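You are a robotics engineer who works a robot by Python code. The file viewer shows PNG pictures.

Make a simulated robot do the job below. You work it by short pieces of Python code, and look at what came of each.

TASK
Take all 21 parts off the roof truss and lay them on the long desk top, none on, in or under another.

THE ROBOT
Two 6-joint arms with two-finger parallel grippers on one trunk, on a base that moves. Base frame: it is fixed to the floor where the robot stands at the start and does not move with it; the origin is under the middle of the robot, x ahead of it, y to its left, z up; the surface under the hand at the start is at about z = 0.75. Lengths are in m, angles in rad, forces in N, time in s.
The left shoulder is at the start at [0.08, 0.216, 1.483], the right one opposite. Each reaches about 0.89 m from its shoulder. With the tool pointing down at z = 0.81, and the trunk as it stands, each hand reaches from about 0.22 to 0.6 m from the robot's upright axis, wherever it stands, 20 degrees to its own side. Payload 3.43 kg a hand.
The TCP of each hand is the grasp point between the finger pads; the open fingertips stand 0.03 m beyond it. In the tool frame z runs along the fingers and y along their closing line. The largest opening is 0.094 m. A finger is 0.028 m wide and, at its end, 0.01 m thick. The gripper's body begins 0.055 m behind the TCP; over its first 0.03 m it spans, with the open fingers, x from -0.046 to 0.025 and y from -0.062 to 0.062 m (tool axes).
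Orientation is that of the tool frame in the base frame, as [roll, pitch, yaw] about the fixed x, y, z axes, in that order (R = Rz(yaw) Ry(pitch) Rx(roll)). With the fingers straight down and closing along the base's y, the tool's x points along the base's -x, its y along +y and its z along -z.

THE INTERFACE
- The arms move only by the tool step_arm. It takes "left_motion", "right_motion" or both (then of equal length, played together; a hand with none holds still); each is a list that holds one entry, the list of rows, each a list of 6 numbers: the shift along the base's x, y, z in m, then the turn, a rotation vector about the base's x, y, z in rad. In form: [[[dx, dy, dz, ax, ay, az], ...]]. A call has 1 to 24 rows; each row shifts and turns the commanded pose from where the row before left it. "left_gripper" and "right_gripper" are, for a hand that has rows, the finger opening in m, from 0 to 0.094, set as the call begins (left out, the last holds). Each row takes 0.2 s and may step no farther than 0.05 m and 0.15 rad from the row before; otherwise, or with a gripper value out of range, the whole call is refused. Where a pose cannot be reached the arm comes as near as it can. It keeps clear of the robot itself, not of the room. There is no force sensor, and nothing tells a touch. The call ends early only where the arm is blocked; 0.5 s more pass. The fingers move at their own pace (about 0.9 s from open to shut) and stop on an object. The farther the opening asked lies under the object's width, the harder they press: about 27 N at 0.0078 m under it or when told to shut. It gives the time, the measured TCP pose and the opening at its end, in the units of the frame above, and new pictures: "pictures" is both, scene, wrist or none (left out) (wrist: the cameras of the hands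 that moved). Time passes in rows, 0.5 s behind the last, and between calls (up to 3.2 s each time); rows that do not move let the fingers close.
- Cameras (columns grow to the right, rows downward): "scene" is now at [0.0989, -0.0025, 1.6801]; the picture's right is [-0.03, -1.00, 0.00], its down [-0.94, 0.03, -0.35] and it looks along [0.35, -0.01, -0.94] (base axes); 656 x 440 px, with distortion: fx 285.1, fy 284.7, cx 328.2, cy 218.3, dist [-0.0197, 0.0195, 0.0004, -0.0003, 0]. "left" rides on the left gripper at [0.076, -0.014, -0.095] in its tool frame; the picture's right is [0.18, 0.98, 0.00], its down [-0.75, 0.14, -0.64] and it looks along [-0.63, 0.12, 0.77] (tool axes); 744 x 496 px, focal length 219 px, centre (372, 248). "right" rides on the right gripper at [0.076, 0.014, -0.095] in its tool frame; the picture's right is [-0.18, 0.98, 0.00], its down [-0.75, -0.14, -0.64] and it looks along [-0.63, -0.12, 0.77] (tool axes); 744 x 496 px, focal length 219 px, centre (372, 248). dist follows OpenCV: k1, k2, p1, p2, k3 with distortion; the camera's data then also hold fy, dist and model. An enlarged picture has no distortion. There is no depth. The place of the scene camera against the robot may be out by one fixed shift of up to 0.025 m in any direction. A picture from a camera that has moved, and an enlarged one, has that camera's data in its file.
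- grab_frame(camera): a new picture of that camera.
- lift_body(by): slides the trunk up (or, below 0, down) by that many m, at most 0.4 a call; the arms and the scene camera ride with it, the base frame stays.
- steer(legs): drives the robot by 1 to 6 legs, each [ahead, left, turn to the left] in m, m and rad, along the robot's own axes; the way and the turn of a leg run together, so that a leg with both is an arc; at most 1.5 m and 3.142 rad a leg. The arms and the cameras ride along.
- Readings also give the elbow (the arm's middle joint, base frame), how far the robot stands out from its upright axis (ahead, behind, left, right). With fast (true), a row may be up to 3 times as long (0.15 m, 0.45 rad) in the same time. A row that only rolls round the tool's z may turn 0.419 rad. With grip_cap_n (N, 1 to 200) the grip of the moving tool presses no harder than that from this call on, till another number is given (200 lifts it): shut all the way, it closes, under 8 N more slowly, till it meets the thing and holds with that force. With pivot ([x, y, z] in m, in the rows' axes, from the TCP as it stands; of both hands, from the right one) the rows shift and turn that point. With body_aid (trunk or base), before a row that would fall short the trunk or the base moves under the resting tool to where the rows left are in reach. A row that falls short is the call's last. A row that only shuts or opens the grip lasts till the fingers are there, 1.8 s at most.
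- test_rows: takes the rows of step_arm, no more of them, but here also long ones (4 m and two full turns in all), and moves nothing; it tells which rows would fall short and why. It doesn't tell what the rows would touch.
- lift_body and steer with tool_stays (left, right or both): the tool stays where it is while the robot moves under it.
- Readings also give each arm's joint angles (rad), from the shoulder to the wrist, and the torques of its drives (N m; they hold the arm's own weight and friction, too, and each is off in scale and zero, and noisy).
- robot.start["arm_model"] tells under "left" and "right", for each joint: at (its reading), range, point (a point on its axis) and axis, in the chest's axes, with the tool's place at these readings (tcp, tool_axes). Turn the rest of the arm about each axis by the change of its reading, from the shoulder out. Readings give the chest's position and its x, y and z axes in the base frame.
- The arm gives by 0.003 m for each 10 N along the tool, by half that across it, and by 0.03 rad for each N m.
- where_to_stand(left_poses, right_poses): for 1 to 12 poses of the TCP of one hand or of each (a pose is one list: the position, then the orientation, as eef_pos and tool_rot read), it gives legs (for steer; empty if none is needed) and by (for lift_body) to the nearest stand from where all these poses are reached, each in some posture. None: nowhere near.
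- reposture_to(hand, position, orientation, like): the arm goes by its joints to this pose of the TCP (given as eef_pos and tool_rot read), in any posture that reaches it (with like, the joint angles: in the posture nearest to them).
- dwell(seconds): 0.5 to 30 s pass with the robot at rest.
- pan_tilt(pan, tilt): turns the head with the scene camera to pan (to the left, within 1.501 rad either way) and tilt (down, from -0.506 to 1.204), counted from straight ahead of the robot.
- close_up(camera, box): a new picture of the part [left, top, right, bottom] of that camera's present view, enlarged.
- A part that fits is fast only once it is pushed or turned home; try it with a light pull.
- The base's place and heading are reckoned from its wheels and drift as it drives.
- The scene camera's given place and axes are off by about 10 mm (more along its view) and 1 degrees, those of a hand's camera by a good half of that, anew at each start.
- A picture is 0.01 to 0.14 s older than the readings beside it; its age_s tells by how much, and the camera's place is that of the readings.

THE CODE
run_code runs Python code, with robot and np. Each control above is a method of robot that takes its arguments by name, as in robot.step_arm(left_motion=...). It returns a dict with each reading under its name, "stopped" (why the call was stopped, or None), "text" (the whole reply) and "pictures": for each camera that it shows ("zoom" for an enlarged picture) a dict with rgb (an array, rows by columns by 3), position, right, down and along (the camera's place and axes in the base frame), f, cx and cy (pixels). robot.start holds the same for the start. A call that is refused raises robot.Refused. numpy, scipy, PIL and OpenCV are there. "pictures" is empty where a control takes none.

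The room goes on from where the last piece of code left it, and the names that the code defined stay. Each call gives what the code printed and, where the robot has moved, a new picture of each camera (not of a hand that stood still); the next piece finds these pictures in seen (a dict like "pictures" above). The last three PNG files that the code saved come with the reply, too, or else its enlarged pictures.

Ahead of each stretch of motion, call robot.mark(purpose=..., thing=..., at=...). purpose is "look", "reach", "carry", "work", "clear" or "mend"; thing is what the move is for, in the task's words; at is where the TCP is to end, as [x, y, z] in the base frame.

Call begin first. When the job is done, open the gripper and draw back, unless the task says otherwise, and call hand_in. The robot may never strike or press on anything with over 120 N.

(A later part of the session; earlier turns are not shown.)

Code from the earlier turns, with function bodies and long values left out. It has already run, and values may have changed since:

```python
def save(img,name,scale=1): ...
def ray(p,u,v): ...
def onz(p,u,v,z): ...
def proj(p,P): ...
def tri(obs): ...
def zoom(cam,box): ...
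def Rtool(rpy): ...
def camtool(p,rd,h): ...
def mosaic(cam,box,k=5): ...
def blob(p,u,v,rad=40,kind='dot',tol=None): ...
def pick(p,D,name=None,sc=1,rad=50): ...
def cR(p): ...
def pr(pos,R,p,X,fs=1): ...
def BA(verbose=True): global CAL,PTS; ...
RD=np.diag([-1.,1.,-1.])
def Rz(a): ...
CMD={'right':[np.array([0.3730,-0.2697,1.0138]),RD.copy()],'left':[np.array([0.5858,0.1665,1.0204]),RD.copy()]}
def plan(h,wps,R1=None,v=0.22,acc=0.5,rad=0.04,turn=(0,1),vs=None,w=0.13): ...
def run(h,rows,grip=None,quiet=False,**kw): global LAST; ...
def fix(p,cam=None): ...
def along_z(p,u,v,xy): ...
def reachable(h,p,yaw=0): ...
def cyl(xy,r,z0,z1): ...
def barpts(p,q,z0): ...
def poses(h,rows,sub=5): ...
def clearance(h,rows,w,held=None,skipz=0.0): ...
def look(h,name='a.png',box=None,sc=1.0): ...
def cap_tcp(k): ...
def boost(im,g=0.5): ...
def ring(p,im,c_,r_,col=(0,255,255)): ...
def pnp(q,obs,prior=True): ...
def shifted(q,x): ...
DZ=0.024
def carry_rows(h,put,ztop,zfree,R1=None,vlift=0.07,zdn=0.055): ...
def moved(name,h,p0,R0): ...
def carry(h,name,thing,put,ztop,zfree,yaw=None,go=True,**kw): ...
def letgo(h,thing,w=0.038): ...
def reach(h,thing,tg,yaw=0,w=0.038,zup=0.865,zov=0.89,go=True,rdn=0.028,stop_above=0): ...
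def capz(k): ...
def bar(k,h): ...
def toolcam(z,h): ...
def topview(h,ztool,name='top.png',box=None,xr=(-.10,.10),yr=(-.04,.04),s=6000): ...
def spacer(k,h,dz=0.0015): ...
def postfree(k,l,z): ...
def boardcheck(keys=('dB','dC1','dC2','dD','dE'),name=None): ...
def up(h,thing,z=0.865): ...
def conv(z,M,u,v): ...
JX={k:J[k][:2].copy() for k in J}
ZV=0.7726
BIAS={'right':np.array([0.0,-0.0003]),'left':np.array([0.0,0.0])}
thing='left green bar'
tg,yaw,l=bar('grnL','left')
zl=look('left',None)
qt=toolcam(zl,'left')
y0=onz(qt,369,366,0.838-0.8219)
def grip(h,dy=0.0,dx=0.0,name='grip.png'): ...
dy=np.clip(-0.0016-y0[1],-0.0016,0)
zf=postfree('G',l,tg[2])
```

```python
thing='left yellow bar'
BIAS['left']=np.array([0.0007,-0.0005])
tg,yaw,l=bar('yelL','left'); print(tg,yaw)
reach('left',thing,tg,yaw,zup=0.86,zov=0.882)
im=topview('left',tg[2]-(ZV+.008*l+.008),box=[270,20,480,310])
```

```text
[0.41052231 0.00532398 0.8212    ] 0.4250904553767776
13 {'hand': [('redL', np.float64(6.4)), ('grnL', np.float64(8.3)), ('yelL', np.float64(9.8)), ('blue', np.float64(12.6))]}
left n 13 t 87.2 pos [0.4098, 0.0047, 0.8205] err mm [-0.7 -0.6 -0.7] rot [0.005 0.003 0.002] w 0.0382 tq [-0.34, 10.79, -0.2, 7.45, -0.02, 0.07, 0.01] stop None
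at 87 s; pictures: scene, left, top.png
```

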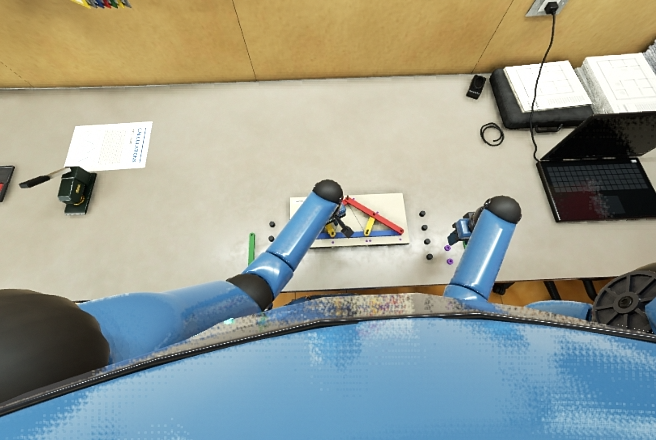

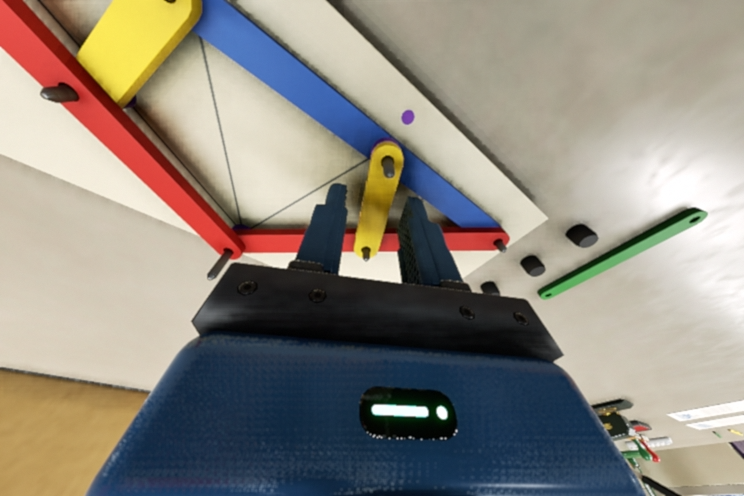

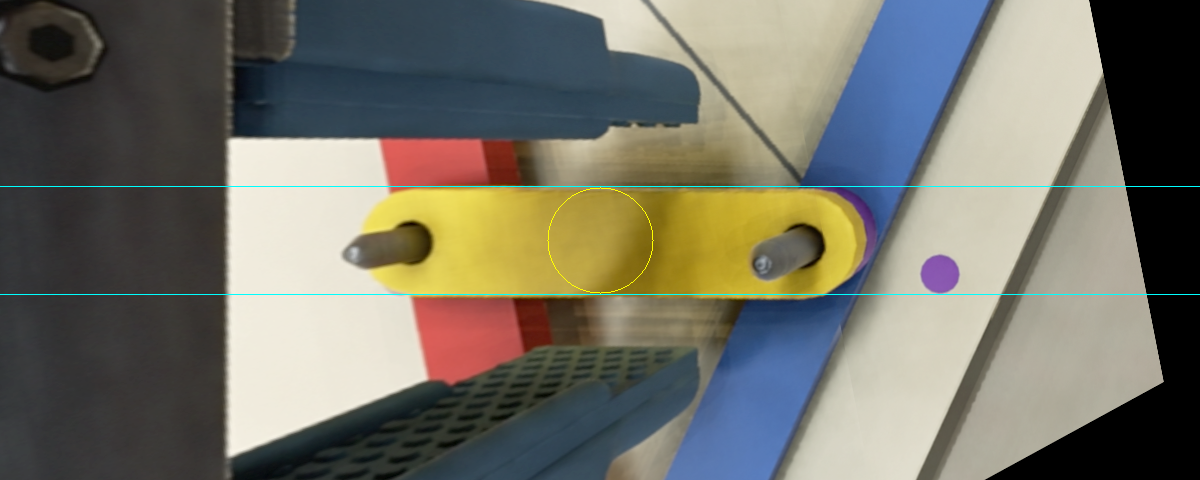

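```python
grip('left')
zf=postfree('B',l,tg[2])
carry('left','yelL',thing,[0.475,0.26,tg[2]-.008*l-DZ],zf+0.025,zf,yaw=0,vlift=0.06,zdn=0.065)
letgo('left',thing)
```

```text
left n 1 t 87.9 pos [0.4098, 0.0049, 0.82] err mm [-0.7 -0.4 -1.2] rot [0.005 0.003 0.002] w 0.017 tq [-0.45, 10.96, -0.33, 7.97, 0.0, 0.1, -0.03] stop None
14 {'hand': [('redL', np.float64(9.1)), ('spB', np.float64(13.4)), ('blue', np.float64(14.5)), ('postB', np.float64(17.7))], 'held': [('postB', np.float64(8.0)), ('postE', np.float64(16.0)), ('grnL', np.float64(22.4)), ('postA', np.float64(34.8))]}
left n 14 t 91.1 pos [0.474, 0.2614, 0.7804] err mm [-1.   1.4 -0.8] rot [-0.004 -0.001 -0.003] w 0.017 tq [-0.11, 10.48, -0.24, 7.53, -0.04, -0.11, 0.0] stop None
left n 1 t 91.8 pos [0.4742, 0.2614, 0.7801] err mm [-0.8  1.4 -1.1] rot [-0.004 -0.001 -0.003] w 0.038 tq [-0.25, 10.8, -0.23, 7.42, -0.04, -0.03, -0.01] stop None
at 92 s; pictures: scene, left, grip.png, rel.png
```

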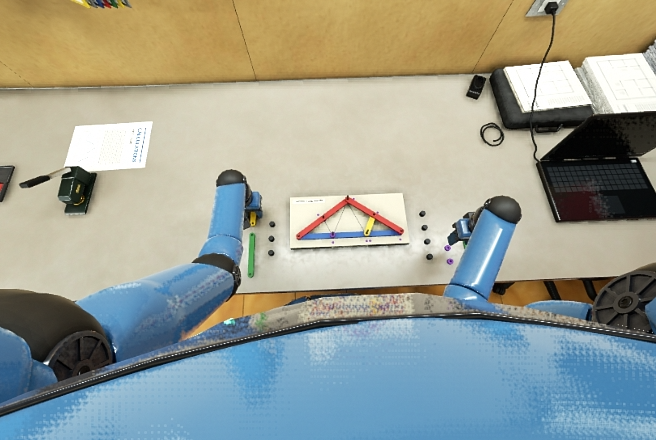

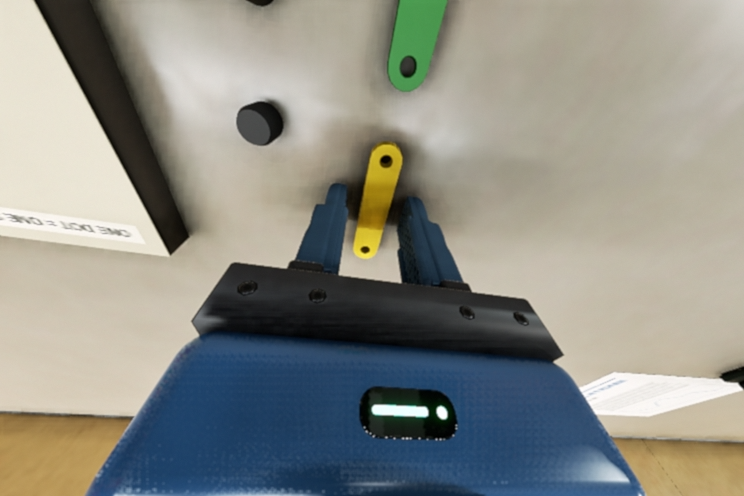

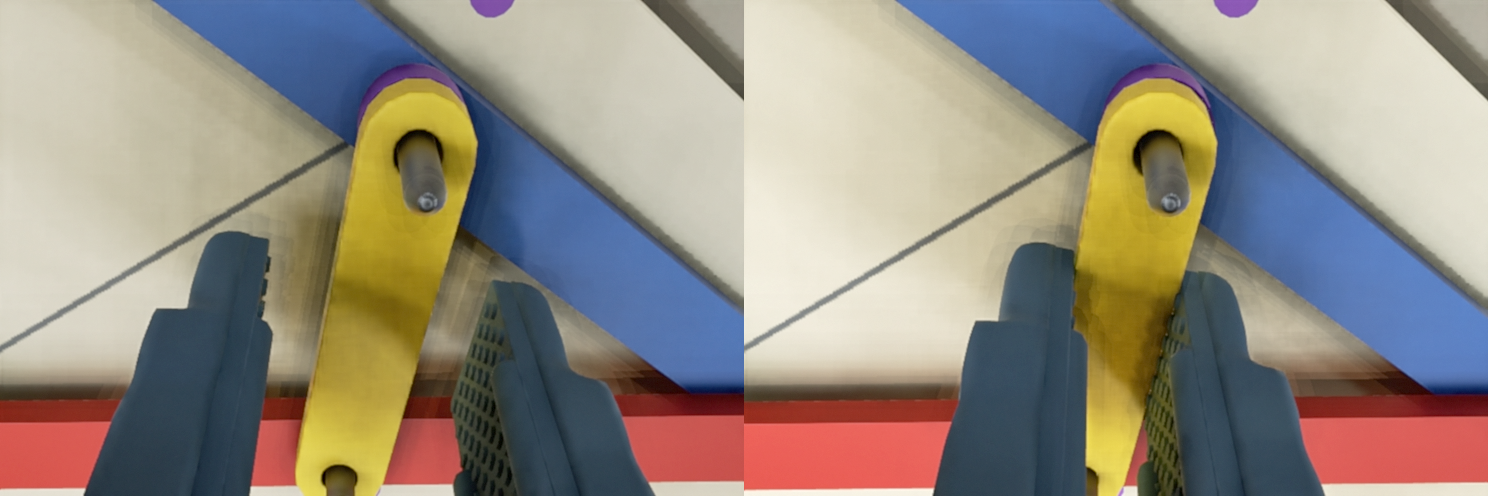

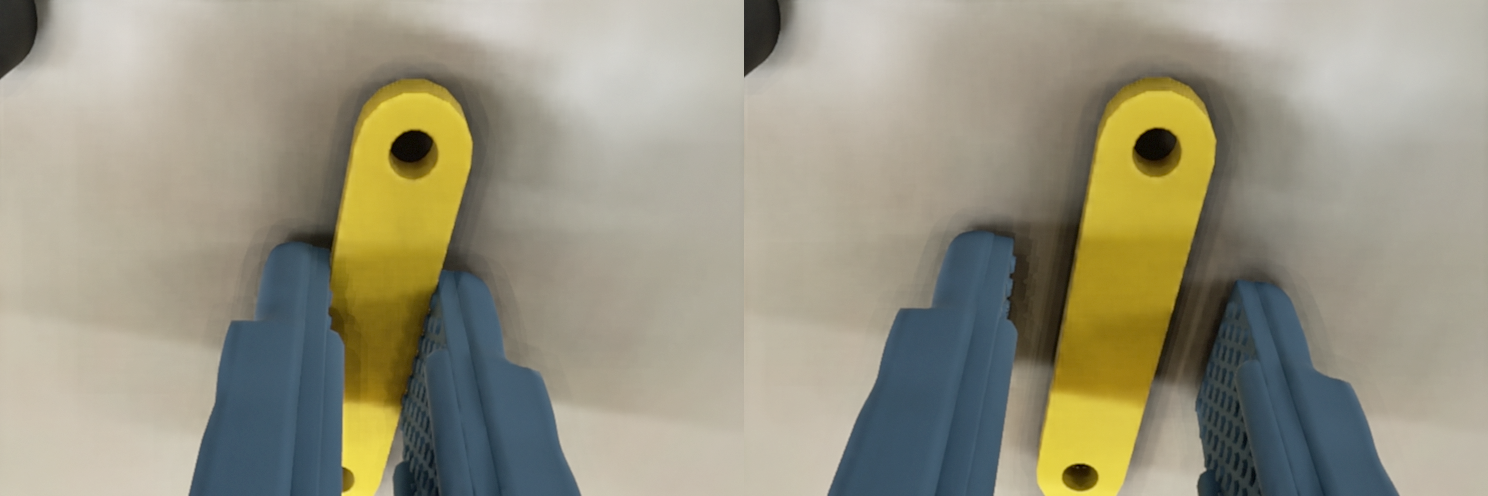

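```python
thing='purple spacer under the left yellow bar'
BIAS['left']=np.array([0.0007,-0.0002])
tg,l=spacer('spB','left',0.0018)
reach('left',thing,tg,0,zup=0.86,zov=0.878)
grip('left')
zf=postfree('B',l,tg[2])
carry('left','spB',thing,[0.287,0.195,tg[2]-.008*l-DZ],zf+0.025,zf)
letgo('left',thing)
```

```text
13 {'hand': [('blue', np.float64(5.2)), ('yelL', np.float64(9.8)), ('spB', np.float64(10.0)), ('board', np.float64(13.2))]}
left n 13 t 94.8 pos [0.38, -0.0075, 0.8128] err mm [-0.5  0.5 -1. ] rot [-0.004 -0.001 -0.003] w 0.038 tq [-0.43, 8.91, -0.21, 8.02, 0.0, 0.07, -0.01] stop None
left n 1 t 95.6 pos [0.38, -0.0075, 0.8124] err mm [-0.5  0.5 -1.4] rot [-0.004 -0.001 -0.003] w 0.0169 tq [-0.25, 9.39, -0.24, 7.9, -0.03, -0.04, -0.01] stop None
13 {'hand': [('postB', np.float64(6.0)), ('blue', np.float64(7.2)), ('board', np.float64(15.2)), ('capA', np.float64(27.1))], 'held': [('postB', np.float64(4.6)), ('capA', np.float64(30.8)), ('blue', np.float64(40.5)), ('postA', np.float64(43.8))]}
left n 13 t 98.5 pos [0.2871, 0.1941, 0.7817] err mm [ 0.1 -0.9 -0.1] rot [ 0.002 -0.    -0.003] w 0.0169 tq [-0.09, 1.34, -0.16, 7.81, -0.02, 0.02, -0.01] stop None
left n 1 t 99.3 pos [0.2873, 0.1941, 0.7818] err mm [ 0.3 -0.9  0. ] rot [ 0.002 -0.    -0.003] w 0.0381 tq [-0.19, 1.91, -0.2, 7.55, -0.05, -0.02, -0.02] stop None
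at 99 s; pictures: scene, left, grip.png, rel.png
```

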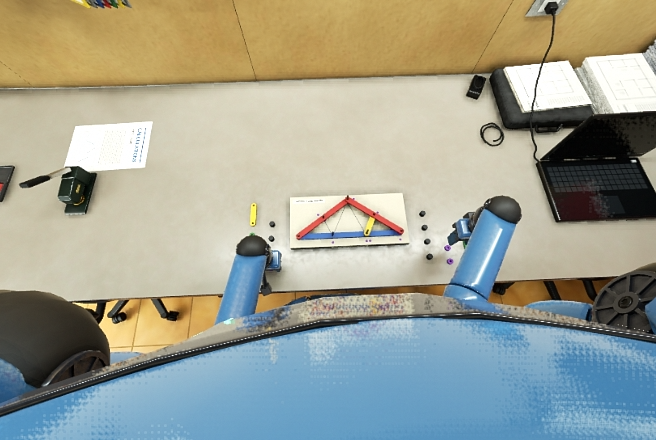

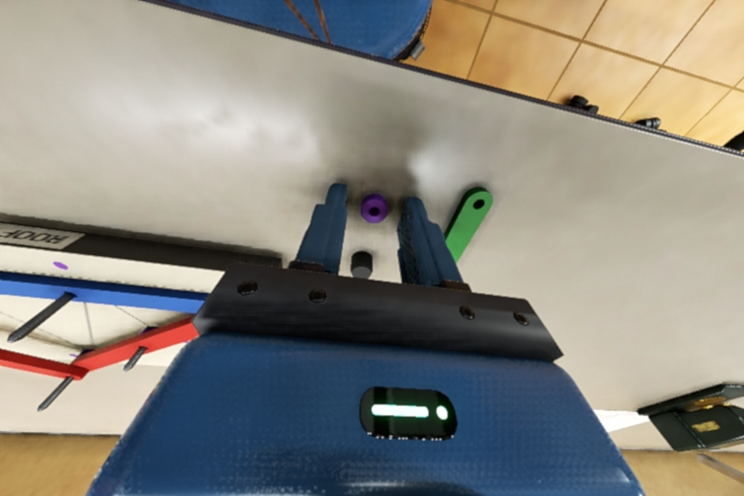

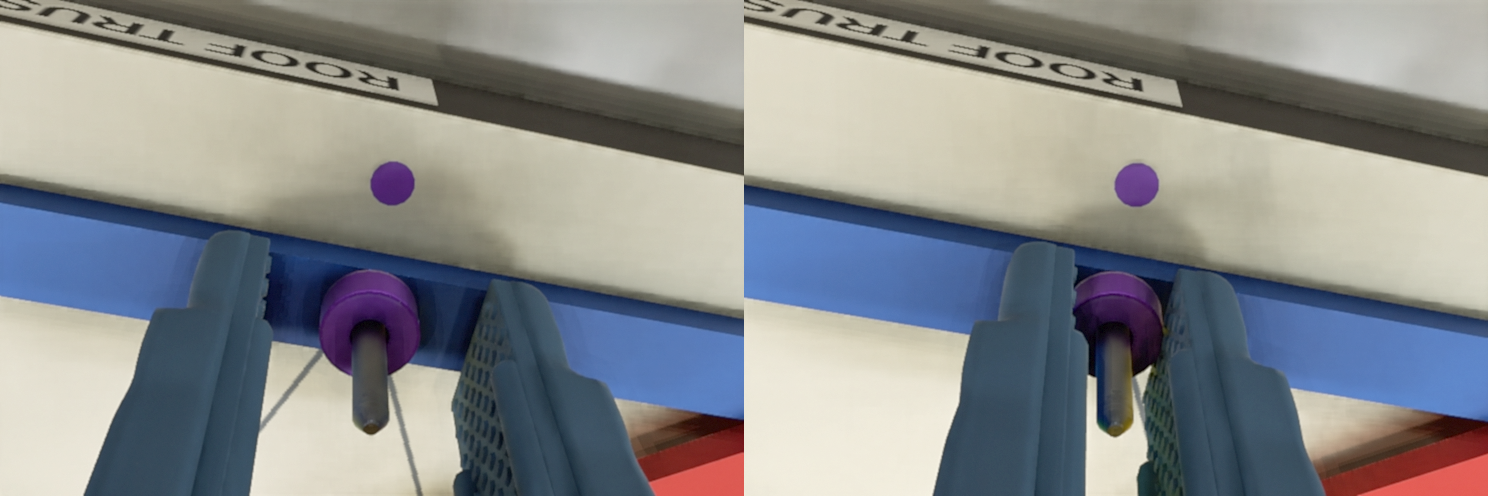

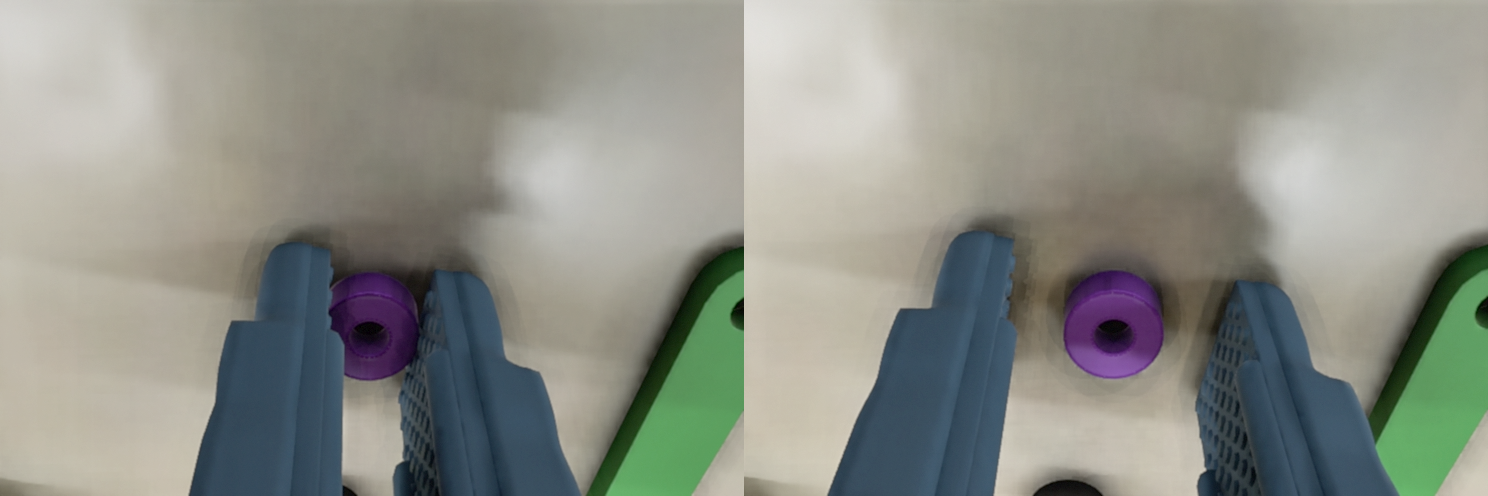

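```python
print(reachable('left',(0.287,0.195,0.86)))
assert 'every row' in reachable('left',(0.287,0.195,0.86))
up('left',thing,0.86)
M=boardcheck()
thing='right red bar'
tg,yaw,l=bar('redR','right'); tg[2]+=0.0005; print(tg,yaw)
p=CMD['right'][0]
rows=plan('right',[[tg[0],tg[1],0.88],tg+[0,0,.01],tg],R1=Rz(yaw)@RD,vs=[0.22,0.11,0.06],rad=[0.028,0,0],turn=(0.0,-0.045))
print(len(rows),clearance('right',rows,0.038)); t=robot.test_rows(right_motion=[rows.tolist()])['text']; assert 'every row' in t,t
robot.mark(purpose='reach',thing=thing,at=tg.tolist())
run('right',rows,0.038)
im=topview('right',tg[2]-(ZV+.008*l+.008),box=[250,0,480,330],xr=(-.12,.12),s=5000)
```

```text
every row is in reach
left n 4 t 100.5 pos [0.2856, 0.1952, 0.8586] err mm [-1.4  0.2 -1.4] rot [ 0.002 -0.002 -0.003] w 0.0381 tq [-0.32, 1.43, -0.27, 7.67, -0.05, -0.06, -0.01] stop None
{'dB': [-0.3, 0.5], 'dC1': [-0.1, 0.5], 'dC2': [-0.1, 0.7], 'dD': [-0.0, 0.5], 'dE': [-0.2, 0.4]} mm
[ 0.4393506  -0.14563707  0.8217    ] 0.9385465318370712
11 {'hand': [('yelR', np.float64(5.1)), ('redR', np.float64(9.3)), ('postF', np.float64(15.3)), ('spF', np.float64(16.1))]}
right n 11 t 103.2 pos [0.44, -0.1455, 0.8226] err mm [0.6 0.1 0.9] rot [-0.002 -0.001  0.001] w 0.0379 tq [-0.86, 9.82, -0.16, 6.44, 0.1, 0.02, 0.02] stop None
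at 103 s; pictures: scene, right, left, top.png
```

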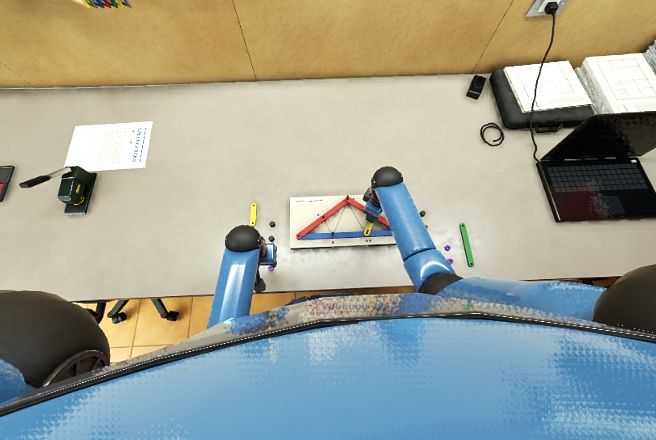

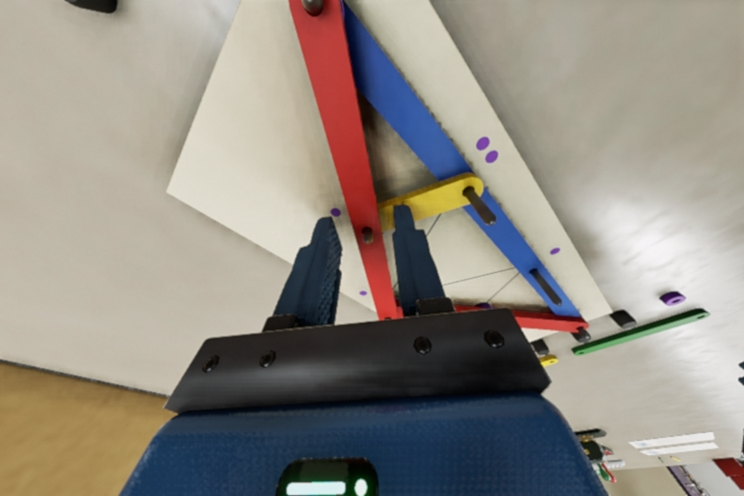

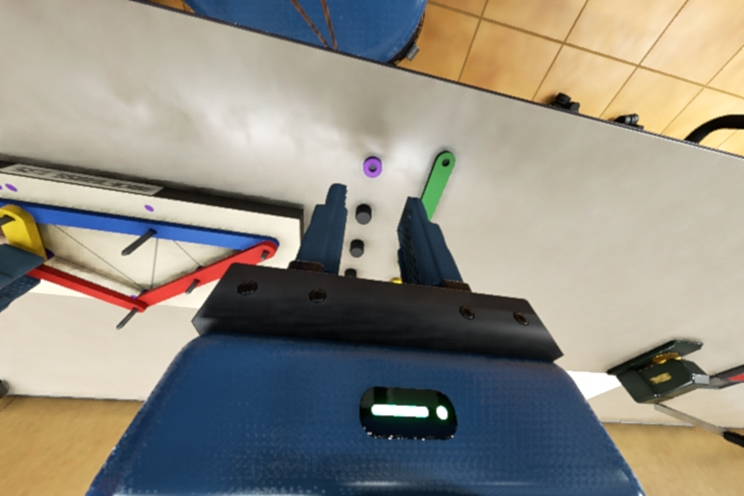

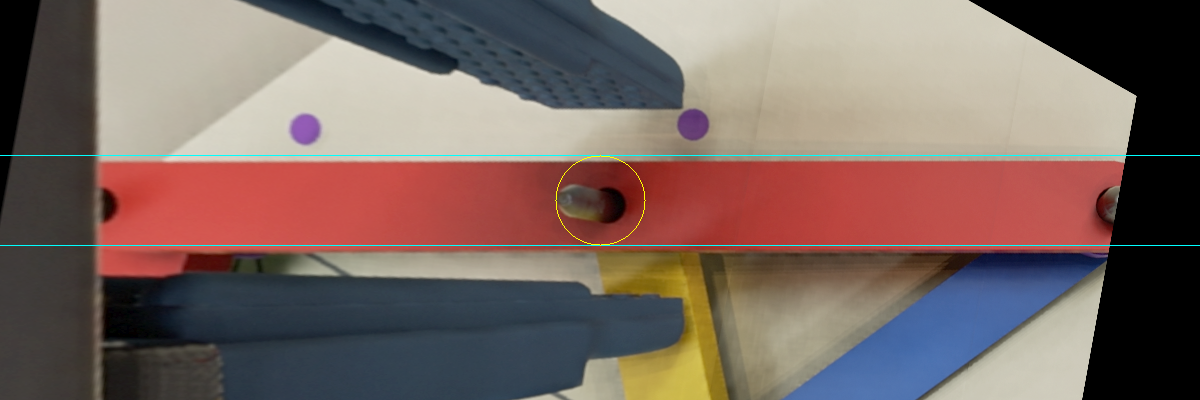

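```python
grip('right',0.0011)
put=np.array([0.385,-0.51,tg[2]-.008*l-DZ]); zf=postfree('G',l,tg[2])+0.004
robot.mark(purpose='carry',thing=thing,at=put.tolist())
p0,R0=CMD['right'][0].copy(),CMD['right'][1].copy()
run('right',plan('right',[[p0[0],p0[1],zf]],v=0.05)); moved('redR','right',p0,R0)
im=topview('right',tg[2]-(ZV+.008*l+.008),box=[250,0,480,330],xr=(-.12,.12),s=5000)
zz=zoom('left',[0,190,200,340]); save(zz['rgb'],'a.png',1.3)
```

```text
right n 2 t 104.0 pos [0.4395, -0.1446, 0.8228] err mm [1.  0.4 1.1] rot [-0.003 -0.002  0.001] w 0.0175 tq [0.09, 9.77, -0.13, 6.25, 0.07, -0.08, -0.04] stop None
right n 5 t 105.3 pos [0.4383, -0.1449, 0.8681] err mm [-0.2  0.1  1.4] rot [-0.002 -0.001 -0.001] w 0.0175 tq [-0.26, 9.22, -0.17, 6.64, 0.08, -0.1, -0.04] stop None
at 105 s; pictures: scene, right, grip.png, top.png, a.png
```

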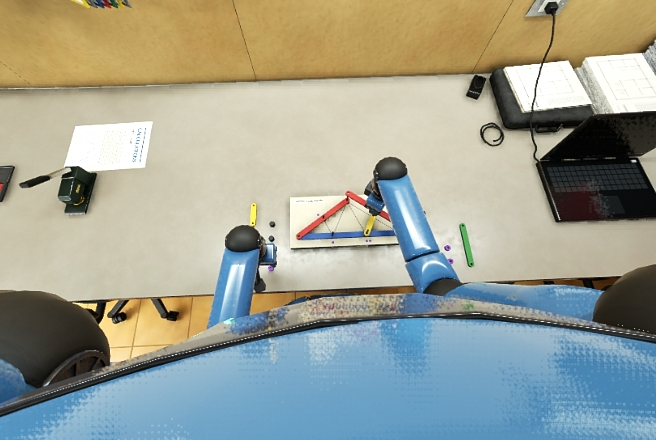

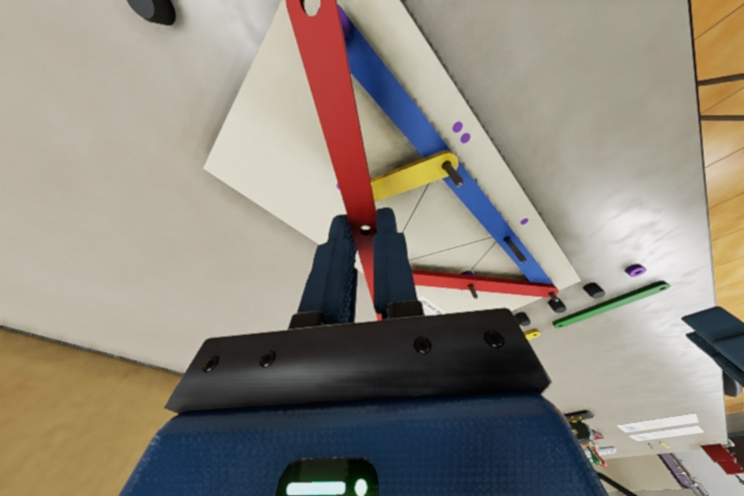

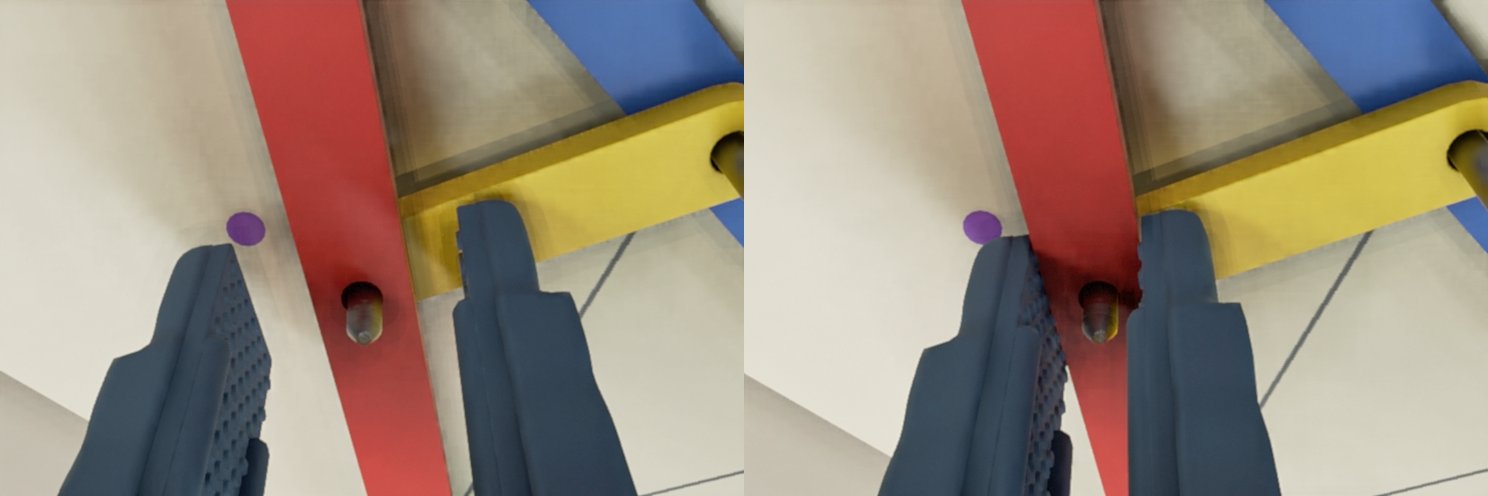

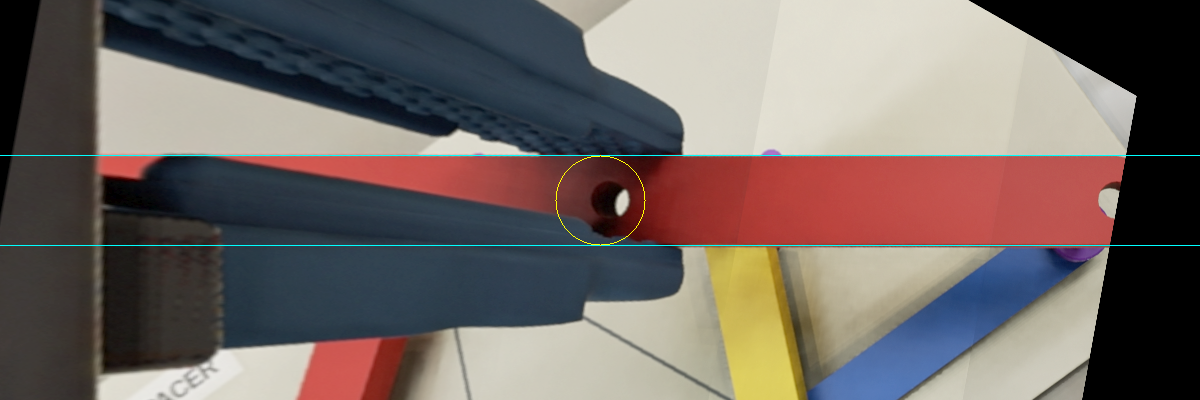

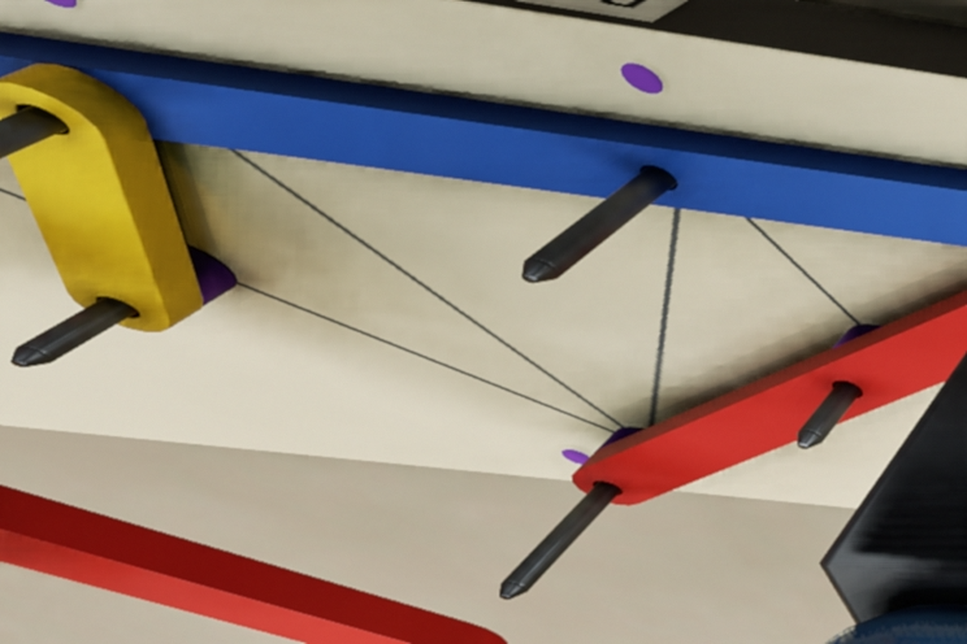

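```python
z=CMD['right'][0][2]
carry('right','redR',thing,put,z+0.018,z+0.002,yaw=0,vlift=0.12,zdn=0.075)
letgo('right',thing)
```

```text
14 {'hand': [('grnR', np.float64(27.5)), ('postF', np.float64(32.6)), ('postC', np.float64(44.3)), ('postD', np.float64(45.3))], 'held': [('postG', np.float64(13.5)), ('postD', np.float64(29.5)), ('postF', np.float64(29.5)), ('grnR', np.float64(43.7))]}
right n 14 t 108.5 pos [0.3862, -0.5096, 0.7831] err mm [1.2 0.4 1.4] rot [0.002 0.001 0.002] w 0.0175 tq [-0.57, 12.64, -0.18, 5.74, 0.11, -0.06, -0.07] stop None
right n 1 t 109.2 pos [0.3842, -0.5105, 0.7827] err mm [-0.8 -0.5  1. ] rot [0.002 0.001 0.002] w 0.0382 tq [-0.37, 13.32, -0.21, 5.77, 0.09, -0.08, -0.04] stop None
at 109 s; pictures: scene, right, rel.png
```

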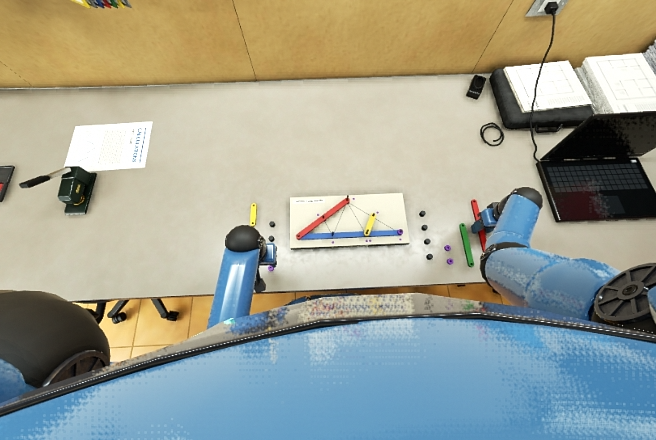

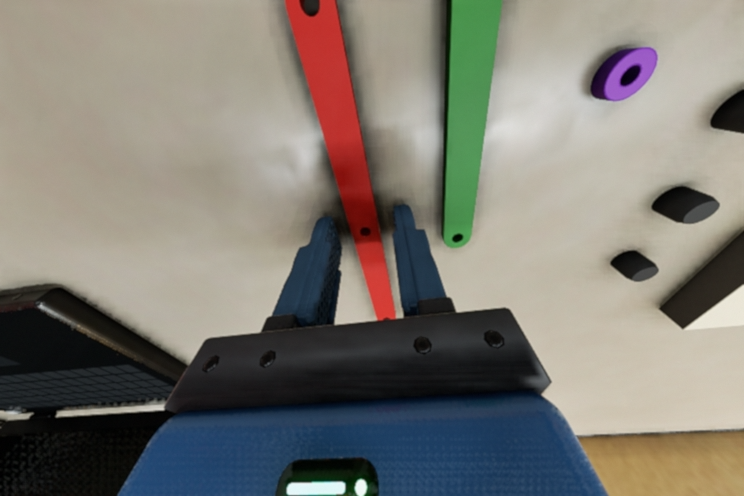

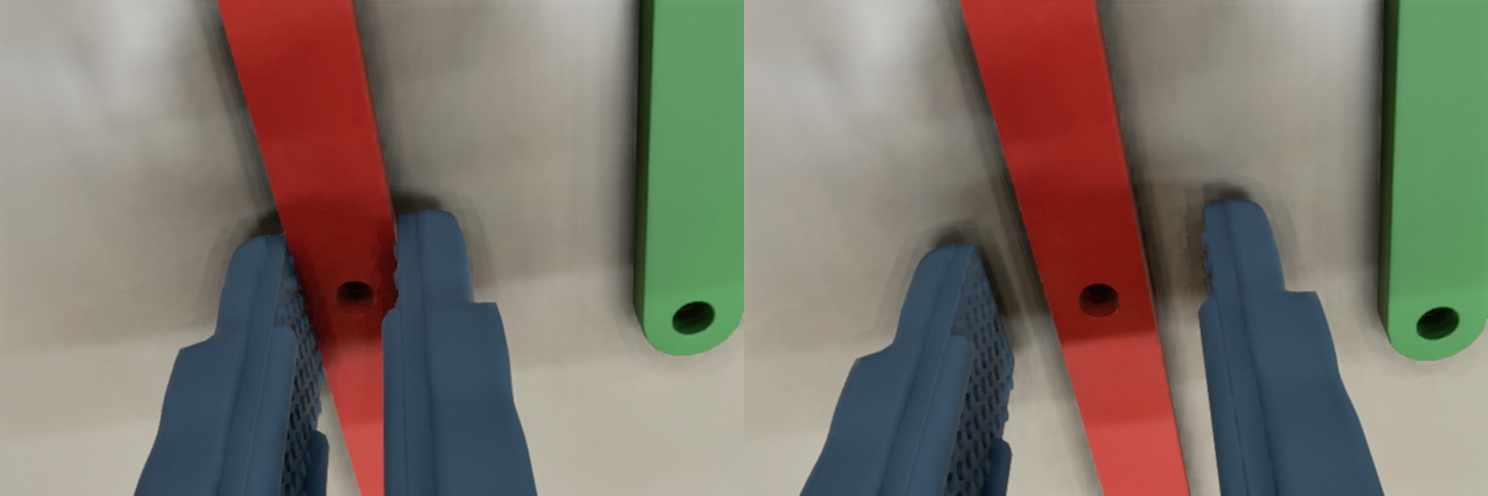

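```python
thing='purple spacer at the right end of the blue bar'
BIAS['right']=np.array([-0.0004,-0.0002])
tg,l=spacer('spD','right',0.0016)
reach('right',thing,tg,0,zup=0.85,zov=0.868)
grip('right')
zf=postfree('D',l,tg[2])
carry('right','spD',thing,[0.372,-0.385,tg[2]-.008*l-DZ],zf+0.025,zf)
letgo('right',thing)
```

```text
13 {'hand': [('blue', np.float64(5.0)), ('redR', np.float64(8.2)), ('spD', np.float64(9.9)), ('board', np.float64(13.0))]}
right n 13 t 112.3 pos [0.377, -0.2275, 0.8135] err mm [-1.8  0.2 -0.1] rot [0.002 0.001 0.002] w 0.0382 tq [0.15, 6.09, -0.23, 6.33, 0.12, 0.03, -0.05] stop None
right n 1 t 113.0 pos [0.3771, -0.2276, 0.8131] err mm [-1.7  0.1 -0.5] rot [0.002 0.001 0.002] w 0.0168 tq [-0.37, 6.06, -0.23, 6.62, 0.09, -0.08, -0.03] stop None
11 {'hand': [('postD', np.float64(5.9)), ('blue', np.float64(7.0)), ('board', np.float64(15.0)), ('spC2', np.float64(23.7))], 'held': [('postD', np.float64(12.3)), ('spC2', np.float64(28.7)), ('blue', np.float64(40.3)), ('grnR', np.float64(47.0))]}
right n 11 t 115.6 pos [0.373, -0.3864, 0.7819] err mm [ 1.  -1.4  0.3] rot [-0.001  0.001  0.002] w 0.0168 tq [-0.08, 7.91, -0.15, 6.51, 0.09, 0.01, -0.07] stop None
right n 1 t 116.6 pos [0.3714, -0.3845, 0.7826] err mm [-0.6  0.5  1. ] rot [-0.001  0.001  0.002] w 0.0384 tq [-0.41, 8.39, -0.23, 6.21, 0.08, -0.1, -0.03] stop None
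at 117 s; pictures: scene, right, grip.png, rel.png
```

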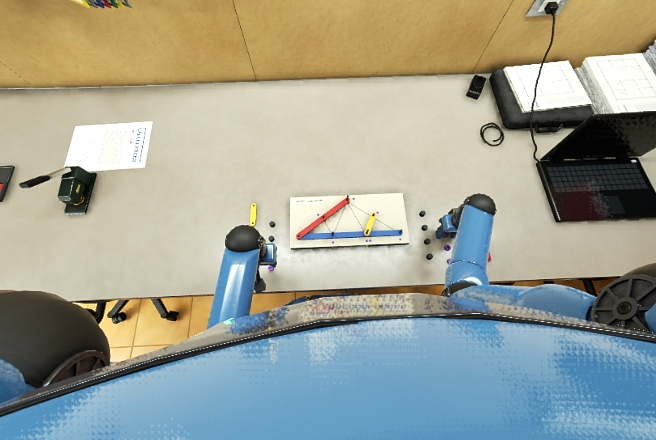

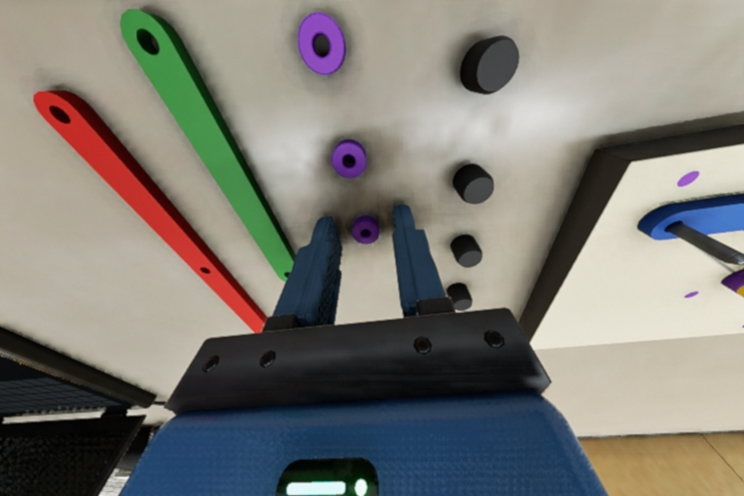

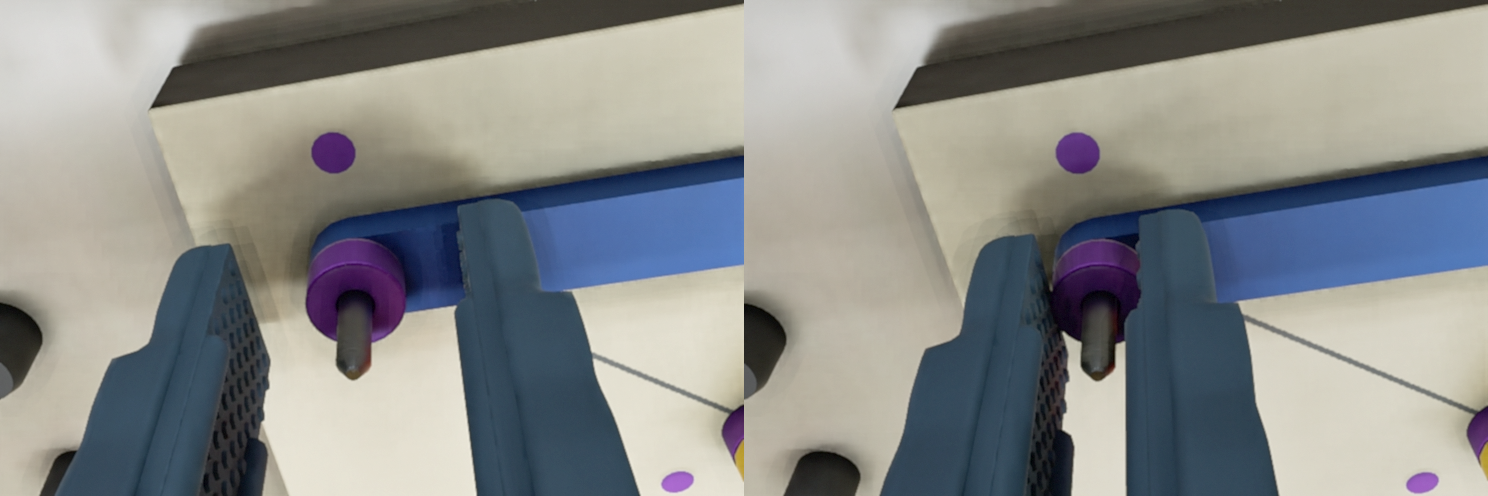

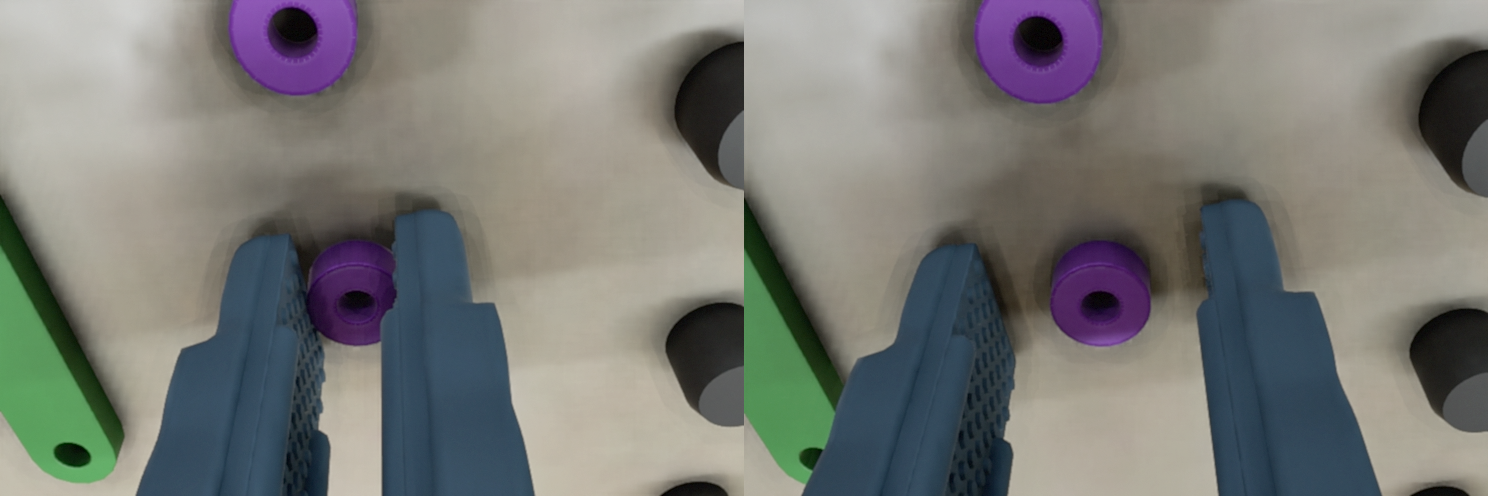

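```python
thing='right yellow bar'
BIAS['right']=np.array([0.0,-0.0002])
tg,yaw,l=bar('yelR','right'); tg[2]+=0.0003; print(tg,yaw)
reach('right',thing,tg,yaw,zup=0.86,zov=0.88)
im=topview('right',tg[2]-(ZV+.008*l+.008))
```

```text
[ 0.40937177 -0.13171344  0.8135    ] -0.4338434156729313
13 {'hand': [('blue', np.float64(4.9)), ('yelR', np.float64(9.7)), ('spD', np.float64(9.9)), ('board', np.float64(12.9))]}
right n 13 t 119.6 pos [0.4105, -0.131, 0.8148] err mm [1.1 0.7 1.3] rot [0.002 0.003 0.004] w 0.0384 tq [-0.14, 8.17, -0.24, 6.62, 0.14, 0.0, -0.07] stop None
at 120 s; pictures: scene, right, top.png
```

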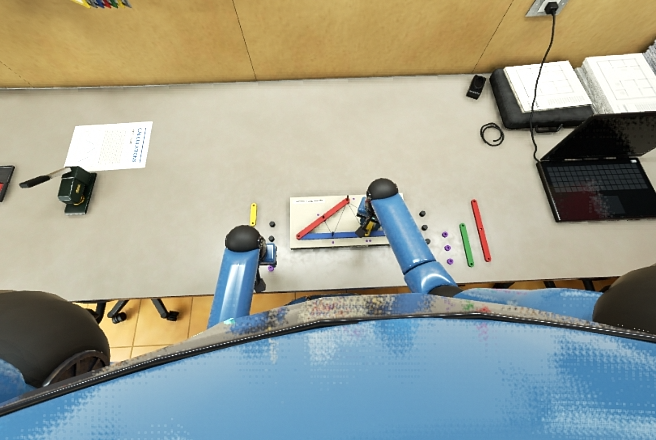

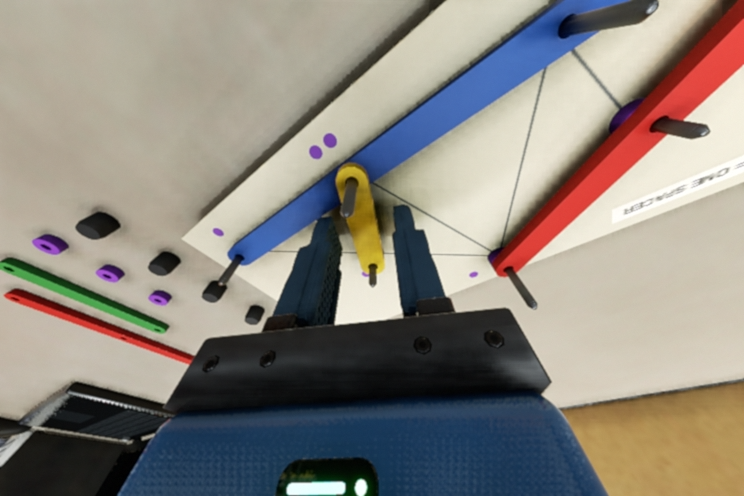

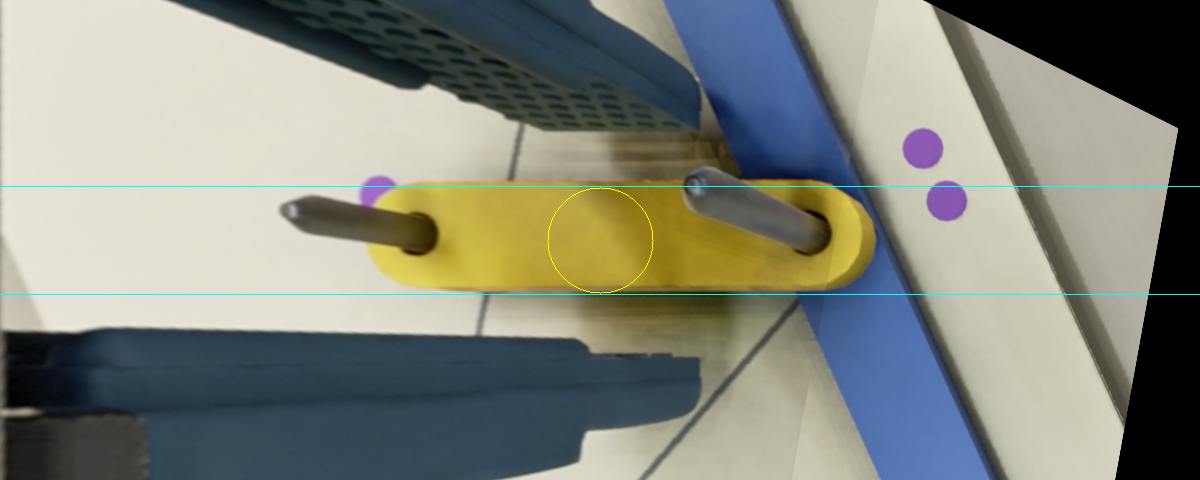

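```python
put=[0.474,-0.45,tg[2]-.008*l-DZ]; print(reachable('right',put),reachable('right',np.array(put)+[0,0,.07]))
grip('right',-0.0008)
zf=postfree('C',l,tg[2])+0.002
carry('right','yelR',thing,put,zf+0.022,zf,yaw=0,vlift=0.06,zdn=0.065)
letgo('right',thing)
```

```text
every row is in reach every row is in reach
right n 2 t 120.5 pos [0.4098, -0.1325, 0.8153] err mm [ 0.8 -0.1  1.8] rot [-0.001  0.002 -0.004] w 0.0172 tq [-0.33, 8.01, -0.2, 6.27, 0.07, -0.08, -0.01] stop None
17 {'hand': [('blue', np.float64(6.7)), ('spF', np.float64(14.1)), ('board', np.float64(14.7)), ('postC', np.float64(16.9))], 'held': [('postC', np.float64(15.2)), ('grnR', np.float64(22.3)), ('postF', np.float64(31.2)), ('postD', np.float64(32.9))]}
right n 17 t 124.3 pos [0.4749, -0.4517, 0.7822] err mm [ 0.9 -1.7  0.7] rot [ 0.002  0.002 -0.008] w 0.0172 tq [-0.39, 14.45, -0.24, 4.53, 0.04, 0.15, -0.01] stop None
right n 1 t 125.1 pos [0.4756, -0.4508, 0.7814] err mm [ 1.6 -0.8 -0.1] rot [0.001 0.001 0.003] w 0.038 tq [-0.37, 14.88, -0.2, 5.67, 0.1, -0.16, -0.01] stop None
at 125 s; pictures: scene, right, grip.png, rel.png
```

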